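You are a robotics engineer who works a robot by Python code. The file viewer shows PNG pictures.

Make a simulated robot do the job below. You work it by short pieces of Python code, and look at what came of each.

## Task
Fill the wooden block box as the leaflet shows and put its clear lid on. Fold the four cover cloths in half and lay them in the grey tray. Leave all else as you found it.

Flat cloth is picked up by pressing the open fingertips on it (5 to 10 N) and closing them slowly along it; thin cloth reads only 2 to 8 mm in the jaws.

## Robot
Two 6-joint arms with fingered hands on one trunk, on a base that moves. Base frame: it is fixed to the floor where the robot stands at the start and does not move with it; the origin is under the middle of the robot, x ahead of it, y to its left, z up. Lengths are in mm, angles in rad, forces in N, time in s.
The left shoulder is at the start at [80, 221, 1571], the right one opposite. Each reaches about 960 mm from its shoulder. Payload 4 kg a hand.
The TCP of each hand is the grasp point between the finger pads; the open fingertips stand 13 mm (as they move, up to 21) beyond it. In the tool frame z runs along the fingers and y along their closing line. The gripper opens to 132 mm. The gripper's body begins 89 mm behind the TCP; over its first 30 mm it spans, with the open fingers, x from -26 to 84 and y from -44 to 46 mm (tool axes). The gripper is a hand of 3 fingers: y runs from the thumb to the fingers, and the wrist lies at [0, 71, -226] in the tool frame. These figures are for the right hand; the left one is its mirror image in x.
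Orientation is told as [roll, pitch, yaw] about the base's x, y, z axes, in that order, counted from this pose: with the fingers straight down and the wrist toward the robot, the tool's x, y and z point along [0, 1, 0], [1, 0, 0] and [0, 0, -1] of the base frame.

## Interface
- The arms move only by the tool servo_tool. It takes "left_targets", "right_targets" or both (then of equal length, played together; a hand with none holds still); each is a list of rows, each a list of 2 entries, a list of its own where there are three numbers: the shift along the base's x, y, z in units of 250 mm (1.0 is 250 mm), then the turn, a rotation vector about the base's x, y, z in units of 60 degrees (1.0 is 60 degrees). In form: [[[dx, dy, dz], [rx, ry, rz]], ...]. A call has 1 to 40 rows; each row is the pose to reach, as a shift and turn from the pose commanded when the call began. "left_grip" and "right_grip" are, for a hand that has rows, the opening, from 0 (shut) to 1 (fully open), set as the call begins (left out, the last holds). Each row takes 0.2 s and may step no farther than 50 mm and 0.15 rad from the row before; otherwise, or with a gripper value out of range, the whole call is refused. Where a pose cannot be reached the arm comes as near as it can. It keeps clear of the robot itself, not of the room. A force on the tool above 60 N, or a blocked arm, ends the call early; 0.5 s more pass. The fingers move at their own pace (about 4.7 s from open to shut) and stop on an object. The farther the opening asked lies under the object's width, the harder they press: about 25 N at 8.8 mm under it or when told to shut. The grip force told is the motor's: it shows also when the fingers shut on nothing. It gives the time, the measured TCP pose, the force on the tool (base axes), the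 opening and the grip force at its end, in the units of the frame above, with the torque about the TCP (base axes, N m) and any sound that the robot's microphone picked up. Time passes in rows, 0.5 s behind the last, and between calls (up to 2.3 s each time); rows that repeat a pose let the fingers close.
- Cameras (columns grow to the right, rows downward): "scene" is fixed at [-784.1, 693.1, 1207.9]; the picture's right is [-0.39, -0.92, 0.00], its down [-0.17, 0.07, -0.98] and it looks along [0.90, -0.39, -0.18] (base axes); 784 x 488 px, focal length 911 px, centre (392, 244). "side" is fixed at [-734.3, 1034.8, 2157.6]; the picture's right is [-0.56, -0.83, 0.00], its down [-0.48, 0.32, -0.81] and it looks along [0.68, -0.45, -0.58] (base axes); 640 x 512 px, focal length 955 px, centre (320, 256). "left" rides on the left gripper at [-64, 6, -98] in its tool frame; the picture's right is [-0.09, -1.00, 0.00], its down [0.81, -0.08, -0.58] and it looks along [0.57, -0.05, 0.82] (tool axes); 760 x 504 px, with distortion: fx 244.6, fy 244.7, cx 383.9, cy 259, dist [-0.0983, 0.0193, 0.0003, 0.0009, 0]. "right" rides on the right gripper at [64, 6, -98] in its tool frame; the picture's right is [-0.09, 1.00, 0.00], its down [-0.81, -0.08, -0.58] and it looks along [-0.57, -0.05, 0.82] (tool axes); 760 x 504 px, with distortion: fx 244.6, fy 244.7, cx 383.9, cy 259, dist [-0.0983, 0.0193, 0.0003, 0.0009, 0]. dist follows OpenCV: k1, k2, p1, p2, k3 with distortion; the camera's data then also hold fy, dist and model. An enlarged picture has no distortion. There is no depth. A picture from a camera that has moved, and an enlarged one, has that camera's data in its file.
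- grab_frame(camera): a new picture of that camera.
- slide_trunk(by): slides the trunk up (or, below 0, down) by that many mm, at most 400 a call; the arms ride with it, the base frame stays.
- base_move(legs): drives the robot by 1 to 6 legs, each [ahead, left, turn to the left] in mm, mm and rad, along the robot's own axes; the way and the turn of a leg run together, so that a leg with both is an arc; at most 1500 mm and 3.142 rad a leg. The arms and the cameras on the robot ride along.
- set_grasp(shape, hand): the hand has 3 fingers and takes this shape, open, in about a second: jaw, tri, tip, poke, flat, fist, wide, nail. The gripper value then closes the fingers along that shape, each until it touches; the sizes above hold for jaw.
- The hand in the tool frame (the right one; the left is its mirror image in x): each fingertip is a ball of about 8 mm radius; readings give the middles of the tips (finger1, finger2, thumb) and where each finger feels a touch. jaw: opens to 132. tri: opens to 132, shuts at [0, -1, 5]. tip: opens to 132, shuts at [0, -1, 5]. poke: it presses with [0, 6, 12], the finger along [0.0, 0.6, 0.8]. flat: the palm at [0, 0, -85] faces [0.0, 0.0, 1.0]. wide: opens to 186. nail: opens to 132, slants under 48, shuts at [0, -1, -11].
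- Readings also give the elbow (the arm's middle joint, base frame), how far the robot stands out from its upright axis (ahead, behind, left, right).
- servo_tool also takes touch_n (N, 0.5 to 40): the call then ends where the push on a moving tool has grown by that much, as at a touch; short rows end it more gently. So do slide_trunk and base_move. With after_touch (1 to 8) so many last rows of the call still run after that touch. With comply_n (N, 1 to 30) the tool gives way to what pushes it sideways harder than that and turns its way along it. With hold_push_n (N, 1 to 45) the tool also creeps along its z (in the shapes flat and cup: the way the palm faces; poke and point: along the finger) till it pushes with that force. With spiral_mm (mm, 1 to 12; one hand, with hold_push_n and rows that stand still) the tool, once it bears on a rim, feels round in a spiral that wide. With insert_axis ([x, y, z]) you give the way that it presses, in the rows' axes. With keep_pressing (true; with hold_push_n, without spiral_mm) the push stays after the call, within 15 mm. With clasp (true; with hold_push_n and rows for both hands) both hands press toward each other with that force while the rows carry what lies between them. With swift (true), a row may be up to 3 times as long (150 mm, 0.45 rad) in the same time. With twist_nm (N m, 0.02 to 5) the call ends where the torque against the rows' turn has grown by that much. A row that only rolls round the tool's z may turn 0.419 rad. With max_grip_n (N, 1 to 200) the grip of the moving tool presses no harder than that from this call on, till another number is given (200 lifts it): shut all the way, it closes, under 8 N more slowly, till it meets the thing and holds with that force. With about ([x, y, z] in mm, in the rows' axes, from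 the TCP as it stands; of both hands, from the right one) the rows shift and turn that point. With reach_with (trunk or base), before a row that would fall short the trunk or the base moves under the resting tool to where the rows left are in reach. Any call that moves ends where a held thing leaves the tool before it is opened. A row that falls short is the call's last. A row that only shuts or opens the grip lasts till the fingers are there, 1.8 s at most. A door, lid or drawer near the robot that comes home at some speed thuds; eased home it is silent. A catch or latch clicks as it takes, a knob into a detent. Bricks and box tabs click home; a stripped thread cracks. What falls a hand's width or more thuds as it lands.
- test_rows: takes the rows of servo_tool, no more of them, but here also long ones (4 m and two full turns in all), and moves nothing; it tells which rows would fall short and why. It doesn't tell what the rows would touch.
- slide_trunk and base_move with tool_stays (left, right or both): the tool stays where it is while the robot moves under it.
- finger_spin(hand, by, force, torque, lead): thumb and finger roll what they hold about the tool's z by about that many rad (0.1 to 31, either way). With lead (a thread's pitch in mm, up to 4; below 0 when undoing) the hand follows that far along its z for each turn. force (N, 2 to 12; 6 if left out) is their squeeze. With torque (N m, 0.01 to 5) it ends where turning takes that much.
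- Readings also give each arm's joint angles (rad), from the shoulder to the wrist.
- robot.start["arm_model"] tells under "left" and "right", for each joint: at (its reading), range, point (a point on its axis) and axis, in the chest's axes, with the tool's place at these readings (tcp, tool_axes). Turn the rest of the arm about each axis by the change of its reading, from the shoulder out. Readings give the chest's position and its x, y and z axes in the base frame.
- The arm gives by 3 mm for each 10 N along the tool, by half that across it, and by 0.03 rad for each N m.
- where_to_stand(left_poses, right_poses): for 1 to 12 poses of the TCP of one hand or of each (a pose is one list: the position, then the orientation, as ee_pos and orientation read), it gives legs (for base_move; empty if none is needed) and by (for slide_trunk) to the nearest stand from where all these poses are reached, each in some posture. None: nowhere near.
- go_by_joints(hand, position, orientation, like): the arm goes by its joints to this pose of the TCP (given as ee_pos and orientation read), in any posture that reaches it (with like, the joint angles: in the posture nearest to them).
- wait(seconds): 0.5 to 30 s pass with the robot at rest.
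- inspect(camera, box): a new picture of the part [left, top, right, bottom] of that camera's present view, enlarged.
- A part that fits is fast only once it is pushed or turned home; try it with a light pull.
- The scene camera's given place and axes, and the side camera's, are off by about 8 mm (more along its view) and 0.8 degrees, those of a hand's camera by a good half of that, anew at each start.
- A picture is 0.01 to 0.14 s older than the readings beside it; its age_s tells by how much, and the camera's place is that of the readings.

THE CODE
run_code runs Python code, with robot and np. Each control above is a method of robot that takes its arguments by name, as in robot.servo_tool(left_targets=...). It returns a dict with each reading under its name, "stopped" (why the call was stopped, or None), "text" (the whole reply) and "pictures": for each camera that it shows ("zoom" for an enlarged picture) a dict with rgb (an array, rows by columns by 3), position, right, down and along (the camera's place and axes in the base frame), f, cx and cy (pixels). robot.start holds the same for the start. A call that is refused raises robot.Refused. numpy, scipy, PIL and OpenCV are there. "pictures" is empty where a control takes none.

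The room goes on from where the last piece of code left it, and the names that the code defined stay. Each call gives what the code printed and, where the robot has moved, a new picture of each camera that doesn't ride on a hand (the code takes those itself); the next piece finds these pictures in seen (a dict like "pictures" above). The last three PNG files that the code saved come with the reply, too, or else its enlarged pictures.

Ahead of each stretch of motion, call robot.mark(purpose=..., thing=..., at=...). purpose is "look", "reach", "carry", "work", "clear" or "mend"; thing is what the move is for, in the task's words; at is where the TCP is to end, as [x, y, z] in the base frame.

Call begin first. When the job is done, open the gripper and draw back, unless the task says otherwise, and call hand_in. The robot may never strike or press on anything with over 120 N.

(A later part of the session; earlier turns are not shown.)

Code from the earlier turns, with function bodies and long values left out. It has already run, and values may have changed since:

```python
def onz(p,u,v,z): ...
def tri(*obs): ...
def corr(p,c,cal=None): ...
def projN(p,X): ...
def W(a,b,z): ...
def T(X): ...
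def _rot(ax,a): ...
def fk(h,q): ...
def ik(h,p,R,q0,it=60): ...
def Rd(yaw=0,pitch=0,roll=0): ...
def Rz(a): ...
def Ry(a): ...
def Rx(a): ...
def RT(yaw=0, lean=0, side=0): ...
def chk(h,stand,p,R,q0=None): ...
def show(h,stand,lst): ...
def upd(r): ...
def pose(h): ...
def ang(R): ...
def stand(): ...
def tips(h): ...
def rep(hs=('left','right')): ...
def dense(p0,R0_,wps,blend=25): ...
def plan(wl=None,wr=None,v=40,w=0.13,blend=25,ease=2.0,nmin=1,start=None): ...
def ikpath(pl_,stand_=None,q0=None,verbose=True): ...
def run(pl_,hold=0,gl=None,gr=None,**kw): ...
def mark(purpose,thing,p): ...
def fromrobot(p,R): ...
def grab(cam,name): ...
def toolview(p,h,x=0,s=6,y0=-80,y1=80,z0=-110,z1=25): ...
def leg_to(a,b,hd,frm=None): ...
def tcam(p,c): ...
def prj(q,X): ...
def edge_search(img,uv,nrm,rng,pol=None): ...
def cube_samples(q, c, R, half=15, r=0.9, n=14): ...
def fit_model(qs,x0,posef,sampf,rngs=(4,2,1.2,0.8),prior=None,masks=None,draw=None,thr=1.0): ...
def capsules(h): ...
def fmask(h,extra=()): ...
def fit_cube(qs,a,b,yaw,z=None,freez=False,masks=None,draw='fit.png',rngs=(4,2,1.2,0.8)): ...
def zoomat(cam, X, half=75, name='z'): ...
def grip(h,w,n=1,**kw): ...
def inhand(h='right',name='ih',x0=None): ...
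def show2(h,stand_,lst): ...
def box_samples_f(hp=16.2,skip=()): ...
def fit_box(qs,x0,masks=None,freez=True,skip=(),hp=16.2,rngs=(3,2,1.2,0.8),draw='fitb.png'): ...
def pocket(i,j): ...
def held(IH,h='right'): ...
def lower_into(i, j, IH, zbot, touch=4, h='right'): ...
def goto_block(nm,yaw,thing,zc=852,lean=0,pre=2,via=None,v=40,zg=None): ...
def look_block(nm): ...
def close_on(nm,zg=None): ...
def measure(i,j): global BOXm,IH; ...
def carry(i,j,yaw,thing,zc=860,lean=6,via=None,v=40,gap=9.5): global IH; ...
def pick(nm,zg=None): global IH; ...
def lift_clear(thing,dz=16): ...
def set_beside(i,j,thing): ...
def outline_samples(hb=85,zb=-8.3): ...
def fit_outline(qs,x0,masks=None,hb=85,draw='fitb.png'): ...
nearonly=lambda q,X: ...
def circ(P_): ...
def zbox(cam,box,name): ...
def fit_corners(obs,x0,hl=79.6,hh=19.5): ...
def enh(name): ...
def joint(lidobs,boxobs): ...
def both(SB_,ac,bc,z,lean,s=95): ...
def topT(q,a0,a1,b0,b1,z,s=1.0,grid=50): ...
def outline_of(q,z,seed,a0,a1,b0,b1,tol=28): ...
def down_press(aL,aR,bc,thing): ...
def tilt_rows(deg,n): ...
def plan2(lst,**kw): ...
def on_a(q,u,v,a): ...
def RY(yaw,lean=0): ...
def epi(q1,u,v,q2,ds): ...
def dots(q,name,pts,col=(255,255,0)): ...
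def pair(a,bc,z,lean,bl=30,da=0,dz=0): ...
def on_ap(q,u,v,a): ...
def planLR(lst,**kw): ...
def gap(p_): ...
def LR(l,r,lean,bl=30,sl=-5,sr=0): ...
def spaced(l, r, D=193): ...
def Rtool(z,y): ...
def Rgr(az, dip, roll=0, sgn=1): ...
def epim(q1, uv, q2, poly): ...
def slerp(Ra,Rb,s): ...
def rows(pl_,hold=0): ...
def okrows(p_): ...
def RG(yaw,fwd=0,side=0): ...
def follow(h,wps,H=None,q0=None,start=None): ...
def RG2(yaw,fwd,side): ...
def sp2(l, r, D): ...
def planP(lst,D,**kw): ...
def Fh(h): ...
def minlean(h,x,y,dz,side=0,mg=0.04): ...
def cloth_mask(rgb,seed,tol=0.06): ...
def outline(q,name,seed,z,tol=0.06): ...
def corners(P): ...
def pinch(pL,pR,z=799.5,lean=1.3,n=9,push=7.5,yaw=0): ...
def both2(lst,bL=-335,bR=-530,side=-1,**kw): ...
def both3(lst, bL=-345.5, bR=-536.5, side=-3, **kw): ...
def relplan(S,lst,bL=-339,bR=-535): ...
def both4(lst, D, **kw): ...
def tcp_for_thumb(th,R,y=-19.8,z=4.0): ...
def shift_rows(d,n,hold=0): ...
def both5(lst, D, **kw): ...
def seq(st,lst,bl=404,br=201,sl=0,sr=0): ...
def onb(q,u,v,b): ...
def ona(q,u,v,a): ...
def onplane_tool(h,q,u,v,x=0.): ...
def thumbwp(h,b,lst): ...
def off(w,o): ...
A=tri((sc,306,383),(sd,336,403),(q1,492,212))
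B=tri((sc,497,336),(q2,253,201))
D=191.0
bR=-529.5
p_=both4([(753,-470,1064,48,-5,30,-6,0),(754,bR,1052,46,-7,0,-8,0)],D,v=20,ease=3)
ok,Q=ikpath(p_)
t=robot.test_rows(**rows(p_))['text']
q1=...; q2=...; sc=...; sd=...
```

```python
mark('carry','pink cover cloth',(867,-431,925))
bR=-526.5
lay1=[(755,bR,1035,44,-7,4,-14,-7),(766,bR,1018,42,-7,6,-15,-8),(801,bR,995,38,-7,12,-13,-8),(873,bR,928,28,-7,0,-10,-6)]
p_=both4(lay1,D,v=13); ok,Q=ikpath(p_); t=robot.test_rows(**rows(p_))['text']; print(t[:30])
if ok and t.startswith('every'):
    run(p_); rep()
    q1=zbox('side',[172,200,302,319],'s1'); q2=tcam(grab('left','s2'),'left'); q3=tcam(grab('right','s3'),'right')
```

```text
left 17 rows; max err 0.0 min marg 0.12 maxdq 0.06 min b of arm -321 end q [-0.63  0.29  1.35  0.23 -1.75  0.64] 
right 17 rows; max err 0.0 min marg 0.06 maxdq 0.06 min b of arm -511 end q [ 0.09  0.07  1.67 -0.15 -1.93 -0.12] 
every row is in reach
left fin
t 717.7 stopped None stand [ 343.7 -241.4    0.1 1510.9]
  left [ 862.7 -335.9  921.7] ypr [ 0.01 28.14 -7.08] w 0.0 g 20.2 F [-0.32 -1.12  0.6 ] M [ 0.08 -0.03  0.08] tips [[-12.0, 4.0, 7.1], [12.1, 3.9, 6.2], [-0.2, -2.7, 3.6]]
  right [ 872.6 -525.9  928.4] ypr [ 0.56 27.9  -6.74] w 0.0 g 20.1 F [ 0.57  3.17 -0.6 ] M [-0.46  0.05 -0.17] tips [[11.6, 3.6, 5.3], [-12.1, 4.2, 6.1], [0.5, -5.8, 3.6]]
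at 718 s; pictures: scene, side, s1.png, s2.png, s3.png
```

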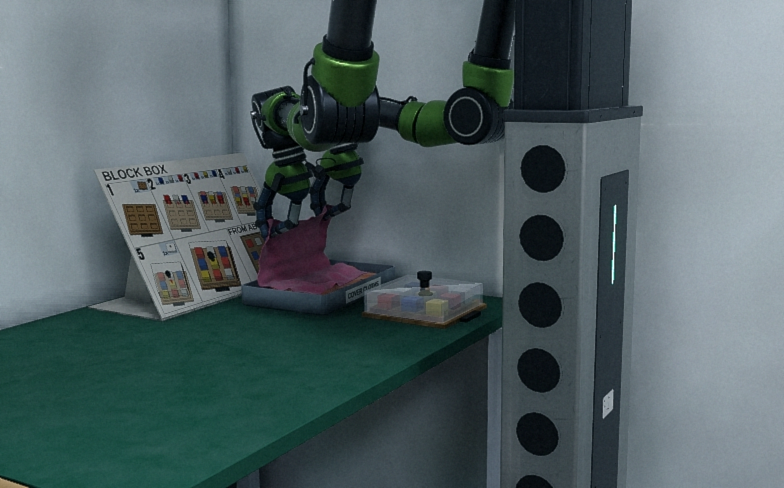

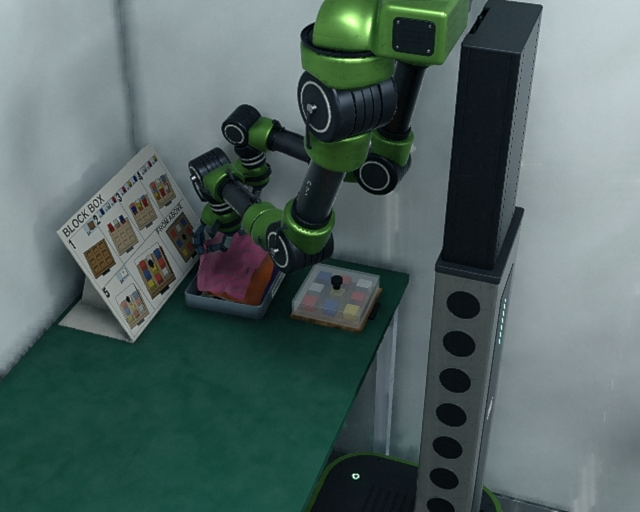

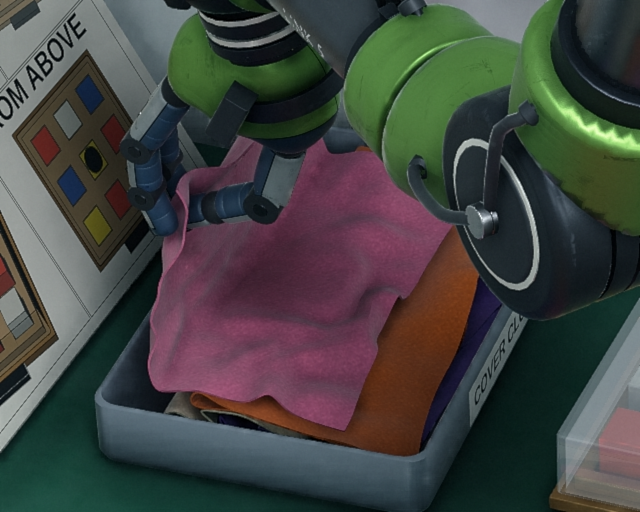

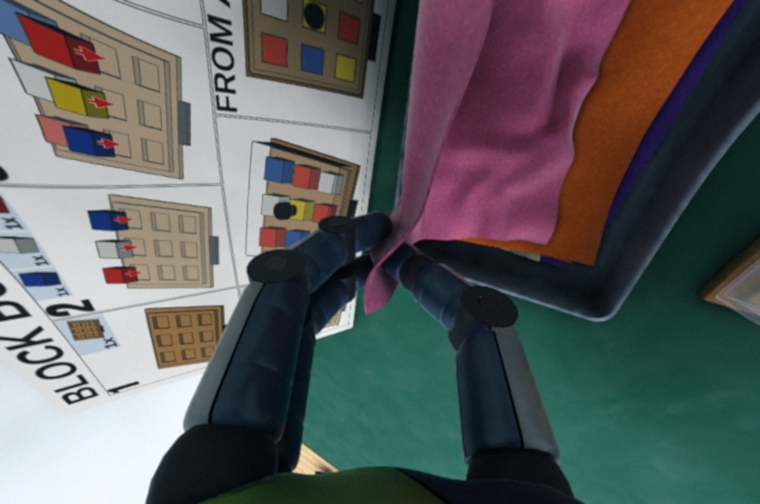

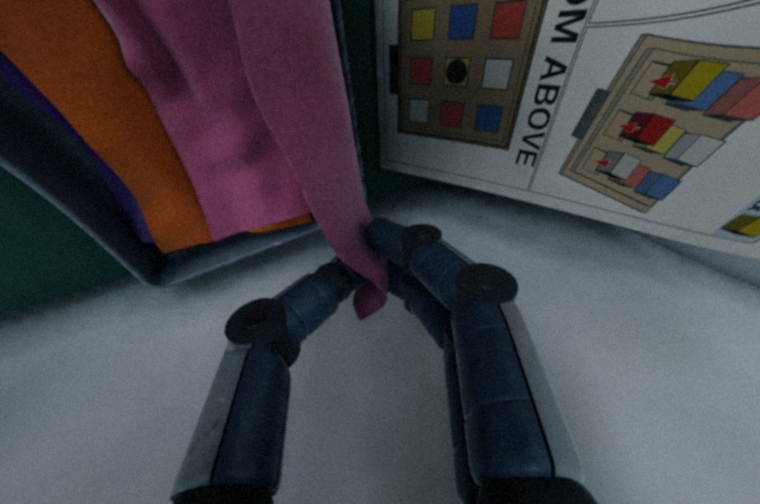

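```python
for uv in [(548,244),(560,190),(573,130),(598,70),(628,5)]: print('L',uv,onz(q2,*uv,805).round(0),onz(q2,*uv,815).round(0))
for uv in [(213,239),(170,140),(125,62),(95,3)]: print('R',uv,onz(q3,*uv,805).round(0),onz(q3,*uv,815).round(0))
print(tri((q2,548,244),(q1,346,430)))
for uv in [(378,350),(398,300),(425,265),(450,228)]: print('S',uv,onz(q1,*uv,808).round(0))
print('held corners', [onplane_tool('left',q2,367,313,x).round() for x in (14,18,22)],[onplane_tool('right',q3,359,319,x).round() for x in (-14,-18,-22)])
sc=zbox('scene',[230,180,400,320],'s1')
# thumb knuckle in the tool frame
print('knuckle',onplane_tool('left',q1,262,207,0).round(),onplane_tool('left',q2,490,305,-9).round())
```

```text
L (548, 244) [ 772. -333.  805.] [ 775. -336.  815.]
L (560, 190) [ 781. -375.  805.] [ 783. -375.  815.]
L (573, 130) [ 789. -415.  805.] [ 791. -414.  815.]
L (598, 70) [ 790. -450.  805.] [ 791. -447.  815.]
L (628, 5) [ 790. -480.  805.] [ 791. -476.  815.]
R (213, 239) [ 782. -560.  805.] [ 785. -554.  815.]
R (170, 140) [ 788. -483.  805.] [ 790. -481.  815.]
R (125, 62) [ 786. -443.  805.] [ 789. -443.  815.]
R (95, 3) [ 789. -423.  805.] [ 791. -424.  815.]
(array([ 771.3 , -331.3 ,  798.54]), [0.3, 0.3])
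S (378, 350) [ 778. -392.  808.]
S (398, 300) [ 786. -439.  808.]
S (425, 265) [ 785. -476.  808.]
S (450, 228) [ 786. -514.  808.]
held corners [array([ 14.,   6., -26.]), array([ 18.,   6., -23.]), array([ 22.,   6., -19.])] [array([-14.,  -9., -23.]), array([-18., -10., -20.]), array([-22., -11., -16.])]
knuckle [  0. -37. -33.] [ -9. -37. -40.]
at 718 s; pictures: s1.png
```

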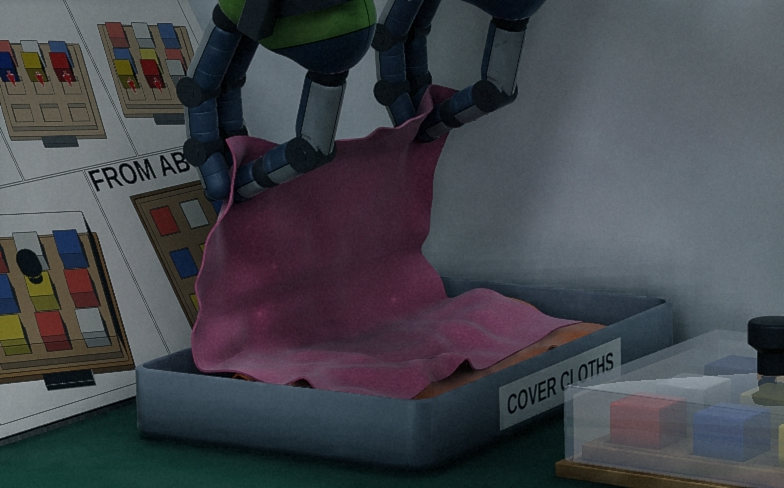

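```python
mark('work','pink cover cloth',(807,-431,835))
lay2=[(848,bR,914,28,-7,15,-9,-6),(823,bR,880,28,-7,15,-9,-8),(813,bR,855,28,-7,8,-8,-9),(811,bR,839,28,-7,0,-8,-9)]
p_=both4(lay2,D,v=11); ok,Q=ikpath(p_); t=robot.test_rows(**rows(p_))['text']; print(t[:30])
if ok and t.startswith('every'):
    run(p_); rep()
    q2=tcam(grab('left','s2'),'left'); q3=tcam(grab('right','s3'),'right'); q1=zbox('side',[185,262,270,315],'s4'); enh('s4')
```

```text
left 13 rows; max err 0.0 min marg 0.27 maxdq 0.03 min b of arm -316 end q [-0.71  0.19  1.22  0.23 -1.5   0.67] 
right 13 rows; max err 0.0 min marg 0.07 maxdq 0.03 min b of arm -507 end q [ 0.11 -0.08  1.57 -0.14 -1.69 -0.1 ] 
every row is in reach
left fin
t 721.0 stopped None stand [ 343.7 -241.4    0.1 1510.9]
  left [ 803.4 -335.8  830.5] ypr [ 0.01 28.14 -7.08] w 0.0 g 20.0 F [-0.54 -1.09  0.5 ] M [ 0.07 -0.06  0.1 ] tips [[-12.0, 4.0, 7.1], [12.1, 3.9, 6.2], [-0.2, -2.7, 3.6]]
  right [ 810.7 -526.5  838.8] ypr [ 0.04 27.84 -6.88] w 0.0 g 19.9 F [ 0.82  2.99 -0.2 ] M [-0.41  0.13 -0.17] tips [[11.6, 3.6, 5.3], [-12.1, 4.2, 6.1], [0.5, -5.8, 3.6]]
at 721 s; pictures: scene, side, s2.png, s3.png, s4.png
```

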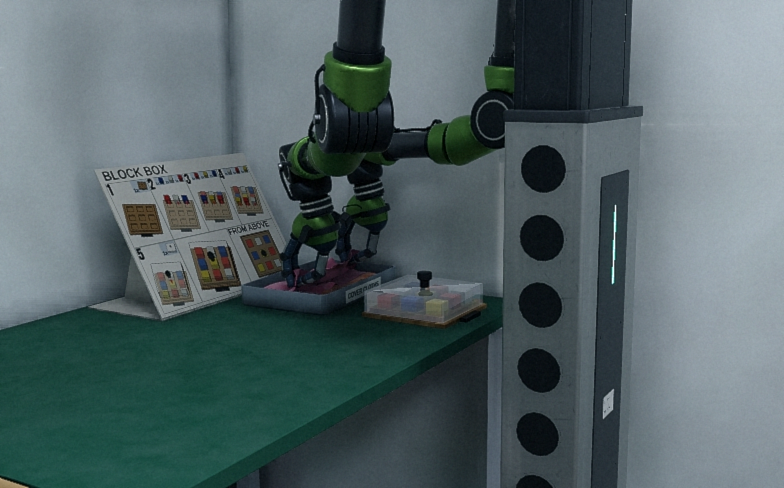

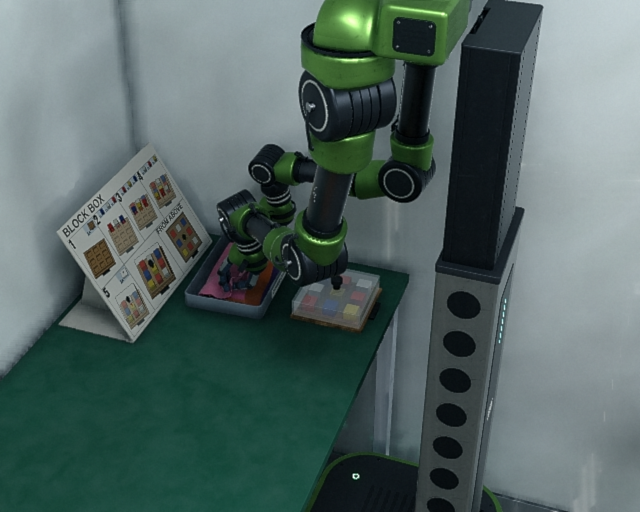

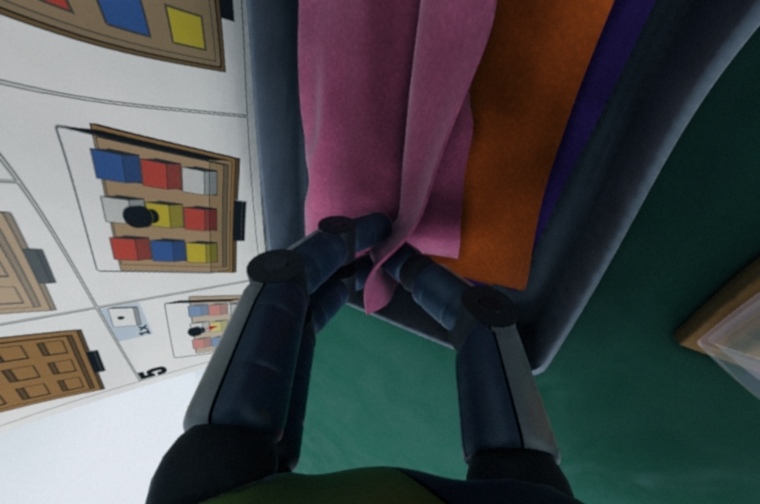

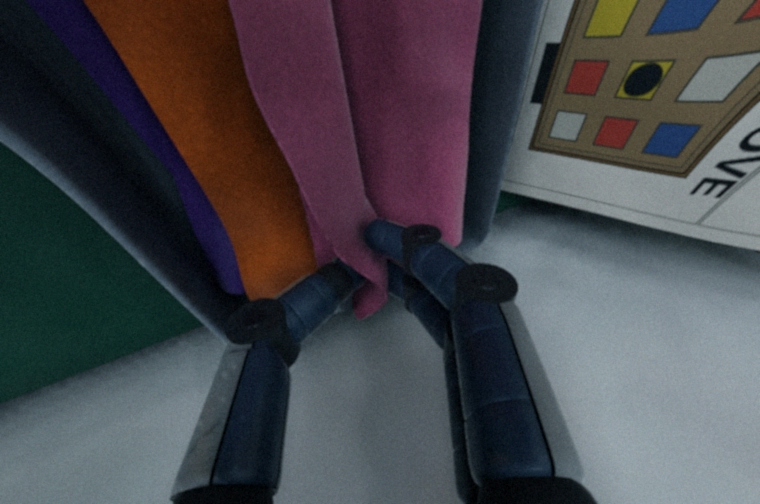

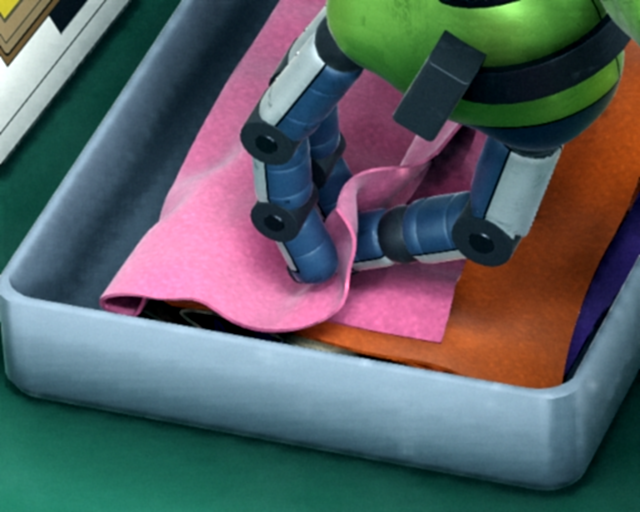

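```python
top=[(100,302),(125,295),(160,299),(200,305),(250,328),(300,328),(340,305),(354,250),(338,205)]
for b in (-311,-316):
    P=np.array([onb(q1,*uv,b) for uv in top]); print(b,np.linalg.norm(np.diff(P,axis=0),axis=1).sum().round(),P[:,[0,2]].round().tolist())
print(tri((q2,458,258),(q1,441,342)))
for uv in [(306,220),(300,100),(299,5)]: print('L fold',onz(q2,*uv,808).round(0))
for uv in [(462,240),(471,100),(481,5)]: print('R fold',onz(q3,*uv,812).round(0))
for uv in [(470,85),(492,20)]: print('L held edge',onz(q2,*uv,835).round(0))
for uv in [(300,190),(250,90),(230,5)]: print('R held edge',onz(q3,*uv,840).round(0))
```

```text
-311 130.0 [[877.0, 801.0], [868.0, 806.0], [856.0, 808.0], [842.0, 809.0], [825.0, 805.0], [808.0, 809.0], [794.0, 822.0], [788.0, 844.0], [792.0, 860.0]]
-316 131.0 [[880.0, 797.0], [871.0, 802.0], [858.0, 804.0], [845.0, 805.0], [828.0, 800.0], [811.0, 805.0], [797.0, 817.0], [791.0, 840.0], [795.0, 856.0]]
(array([ 771.05, -332.66,  797.65]), [0.1, 0.1])
L fold [ 874. -327.  808.]
L fold [ 882. -400.  808.]
L fold [ 885. -445.  808.]
R fold [ 895. -563.  812.]
R fold [ 880. -468.  812.]
R fold [ 877. -431.  812.]
L held edge [ 782. -409.  835.]
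L held edge [ 780. -427.  835.]
R held edge [ 784. -482.  840.]
R held edge [ 778. -454.  840.]
R held edge [ 779. -438.  840.]
at 721 s; pictures: none, as the robot has not moved
```

```python
mark('clear','pink cover cloth',(800,-431,920))
p_={}
for h in ('left','right'):
    p,R=pose(h); p_[h]=[(p+np.array([-8*s,0,84*s**1.15]),Ry(-np.radians(5*s))@R) for s in np.arange(1,16)/15]
ok,_=ikpath(p_)
run(p_,gl=84,gr=84); rep()
q2=tcam(grab('left','s2'),'left'); q3=tcam(grab('right','s3'),'right'); q1=zbox('side',[172,215,302,319],'s4')
```

```text
left 15 rows; max err 0.0 min marg 0.33 maxdq 0.02 min b of arm -316 end q [-0.75  0.1   1.57  0.17 -1.68  0.75] 
right 15 rows; max err 0.0 min marg 0.18 maxdq 0.02 min b of arm -507 end q [ 0.12 -0.17  1.89 -0.14 -1.83 -0.13] 
t 724.9 stopped None stand [ 343.7 -241.4    0.1 1510.9]
  left [ 794.6 -335.4  913.9] ypr [-0.8  32.91 -7.42] w 84.2 g 0.1 F [-0.44 -1.29 -0.2 ] M [ 0.13 -0.08  0.12] tips [[-11.7, 50.5, 5.5], [12.8, 49.8, 6.5], [0.0, -51.3, 4.3]]
  right [ 802.8 -526.6  922.5] ypr [-0.64 32.81 -7.34] w 84.0 g 0.1 F [ 1.1   2.54 -0.6 ] M [-0.42  0.13 -0.22] tips [[11.5, 50.5, 4.6], [-12.2, 50.1, 5.9], [0.2, -50.7, 4.6]]
at 725 s; pictures: scene, side, s2.png, s3.png, s4.png
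```

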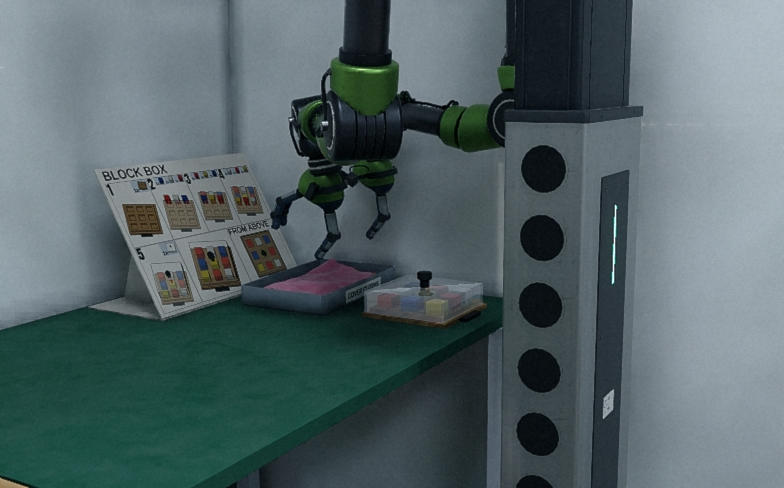

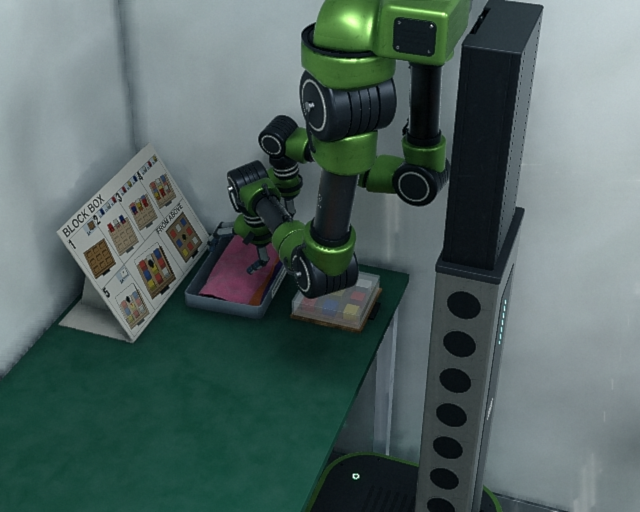

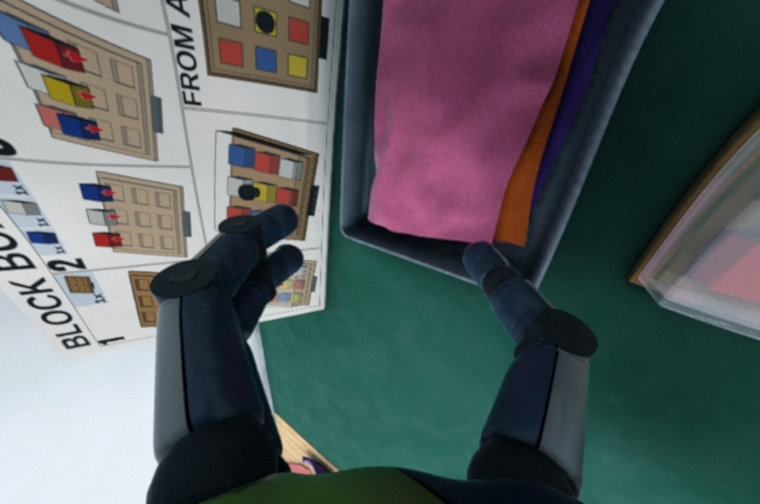

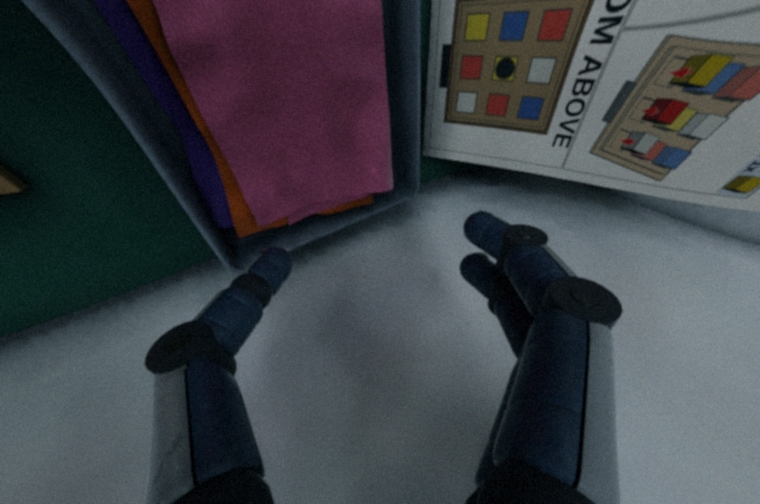

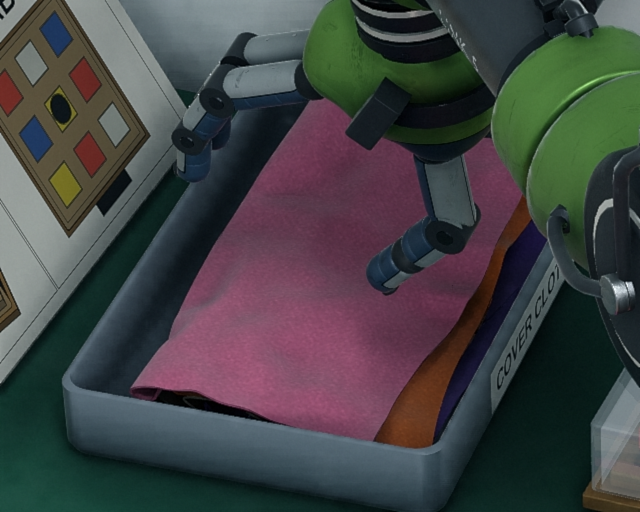

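```python
for uv in [(493,240),(505,190),(530,130),(560,60),(578,3)]: print('L edge',onz(q2,*uv,802).round(0),onz(q2,*uv,810).round(0))
for uv in [(369,220),(374,120),(383,3)]: print('L fold',onz(q2,*uv,806).round(0))
for uv in [(259,227),(235,165),(200,100),(155,3)]: print('R edge',onz(q3,*uv,806).round(0),onz(q3,*uv,814).round(0))
for uv in [(393,189),(385,100),(381,3)]: print('R fold',onz(q3,*uv,812).round(0))
for uv in [(373,440),(410,378),(460,320),(525,197)]: print('S',onz(q1,*uv,803).round(0))
sc=zbox('scene',[235,240,405,325],'s1')
```

```text
L edge [ 754. -324.  802.] [ 754. -327.  810.]
L edge [ 759. -365.  802.] [ 759. -366.  810.]
L edge [ 757. -408.  802.] [ 757. -407.  810.]
L edge [ 754. -450.  802.] [ 754. -448.  810.]
L edge [ 756. -478.  802.] [ 756. -474.  810.]
L fold [ 874. -303.  806.]
L fold [ 883. -396.  806.]
L fold [ 890. -482.  806.]
R edge [ 760. -555.  806.] [ 760. -550.  814.]
R edge [ 761. -504.  806.] [ 761. -501.  814.]
R edge [ 756. -463.  806.] [ 756. -462.  814.]
R edge [ 754. -422.  806.] [ 754. -424.  814.]
R fold [ 887. -557.  812.]
R fold [ 880. -478.  812.]
R fold [ 878. -420.  812.]
S [ 752. -314.  803.]
S [ 755. -364.  803.]
S [ 750. -415.  803.]
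S [ 759. -523.  803.]
at 725 s; pictures: s1.png
```

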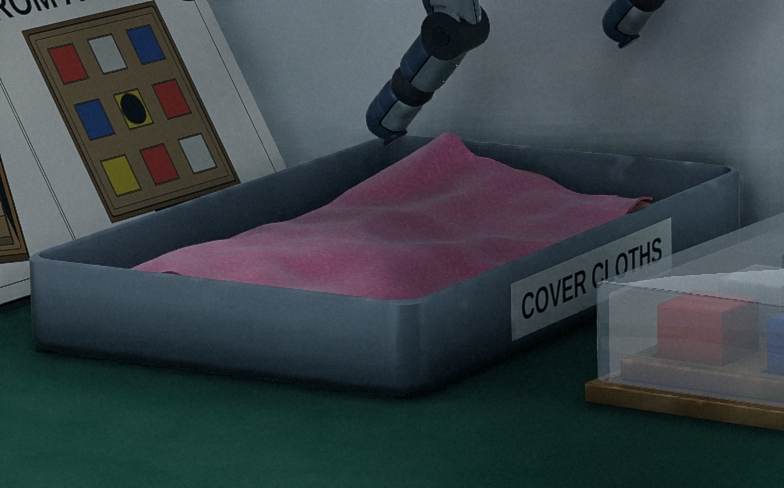

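```python
mark('clear','grey tray',(465,-360,918))
upd(robot.base_move(legs=[leg_to(12,-170,0)])); rep()
q1=zbox('side',[176,218,312,327],'s1'); q2=zbox('side',[280,250,395,342],'s2'); q3=zbox('scene',[230,235,500,335],'s3')
```

```text
t 727.3 stopped None stand [  12.  -173.3   -0.2 1510.9]
  left [ 464.  -265.   912.9] ypr [-0.76 32.67 -7.31] w 84.2 g 0.0 F [-0.04 -1.08  0.2 ] M [ 0.11 -0.    0.08] tips [[-11.7, 50.5, 5.5], [12.8, 49.8, 6.5], [0.0, -51.3, 4.3]]
  right [ 471.8 -456.4  921.8] ypr [-0.85 32.79 -7.45] w 84.0 g 0.1 F [ 1.04  2.96 -1.  ] M [-0.49  0.09 -0.23] tips [[11.5, 50.5, 4.6], [-12.2, 50.1, 5.9], [0.2, -50.7, 4.6]]
at 727 s; pictures: scene, side, s1.png, s2.png, s3.png
```

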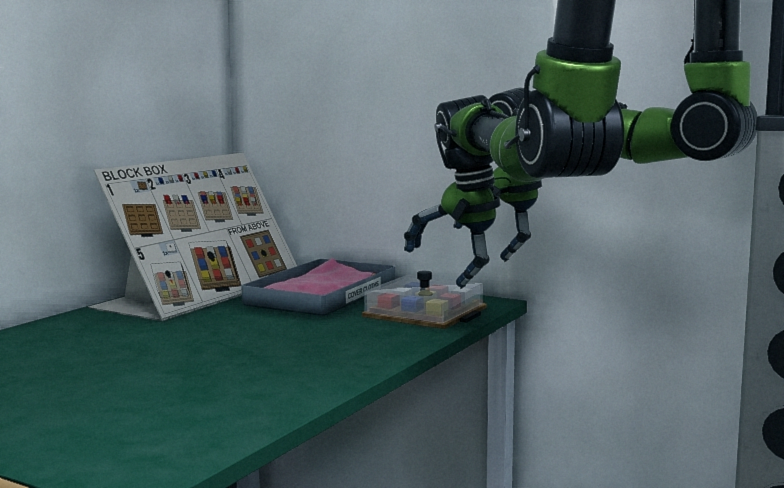

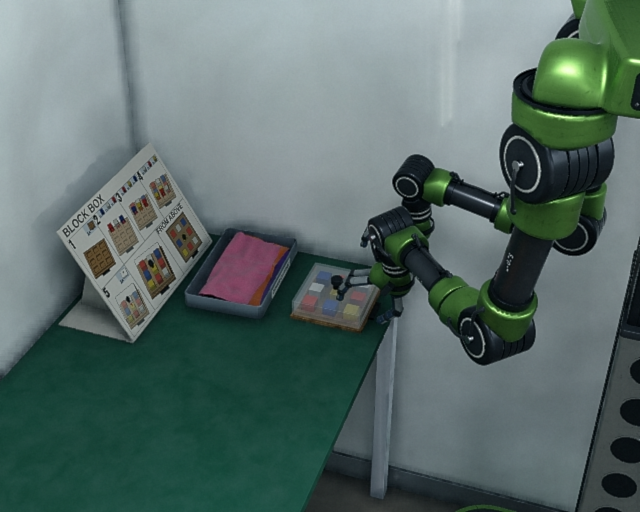

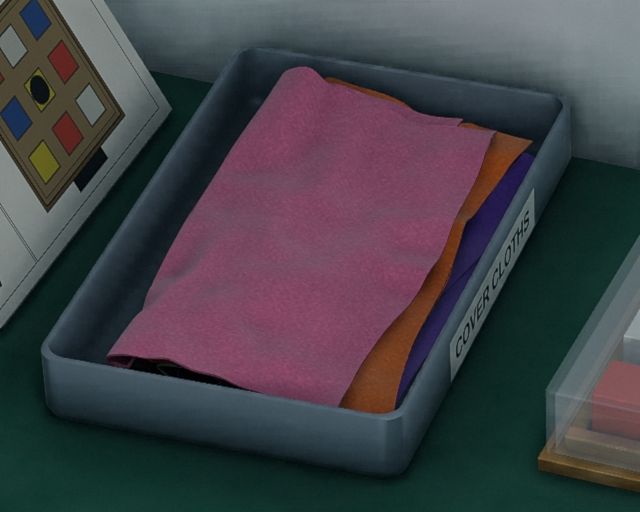

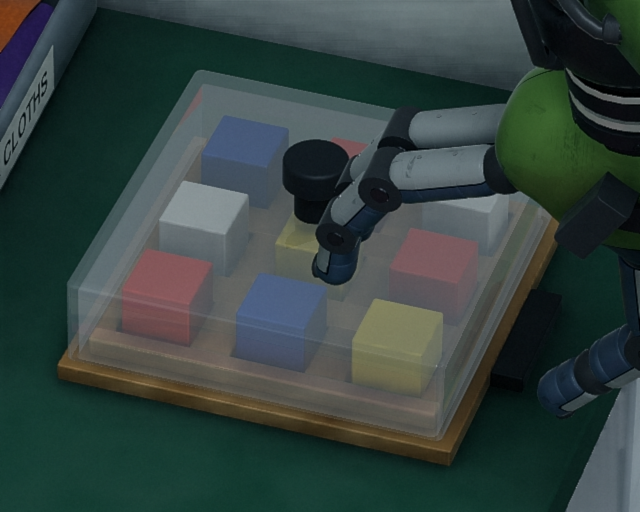

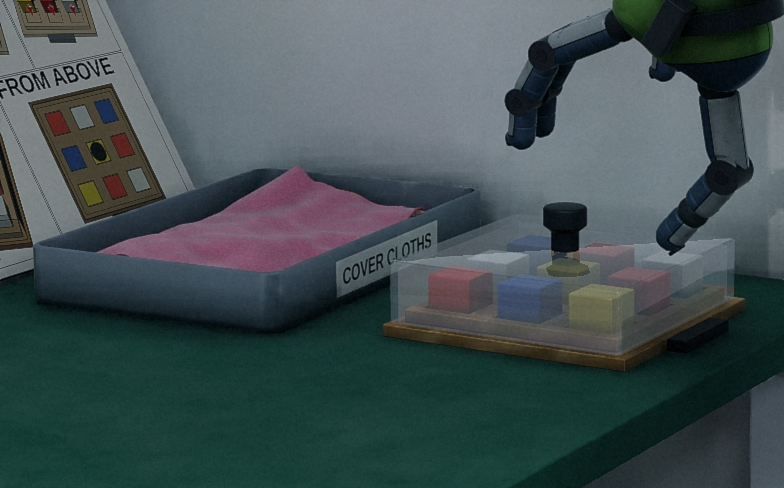

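Request:
hand_in()

```text
Handed in.
```

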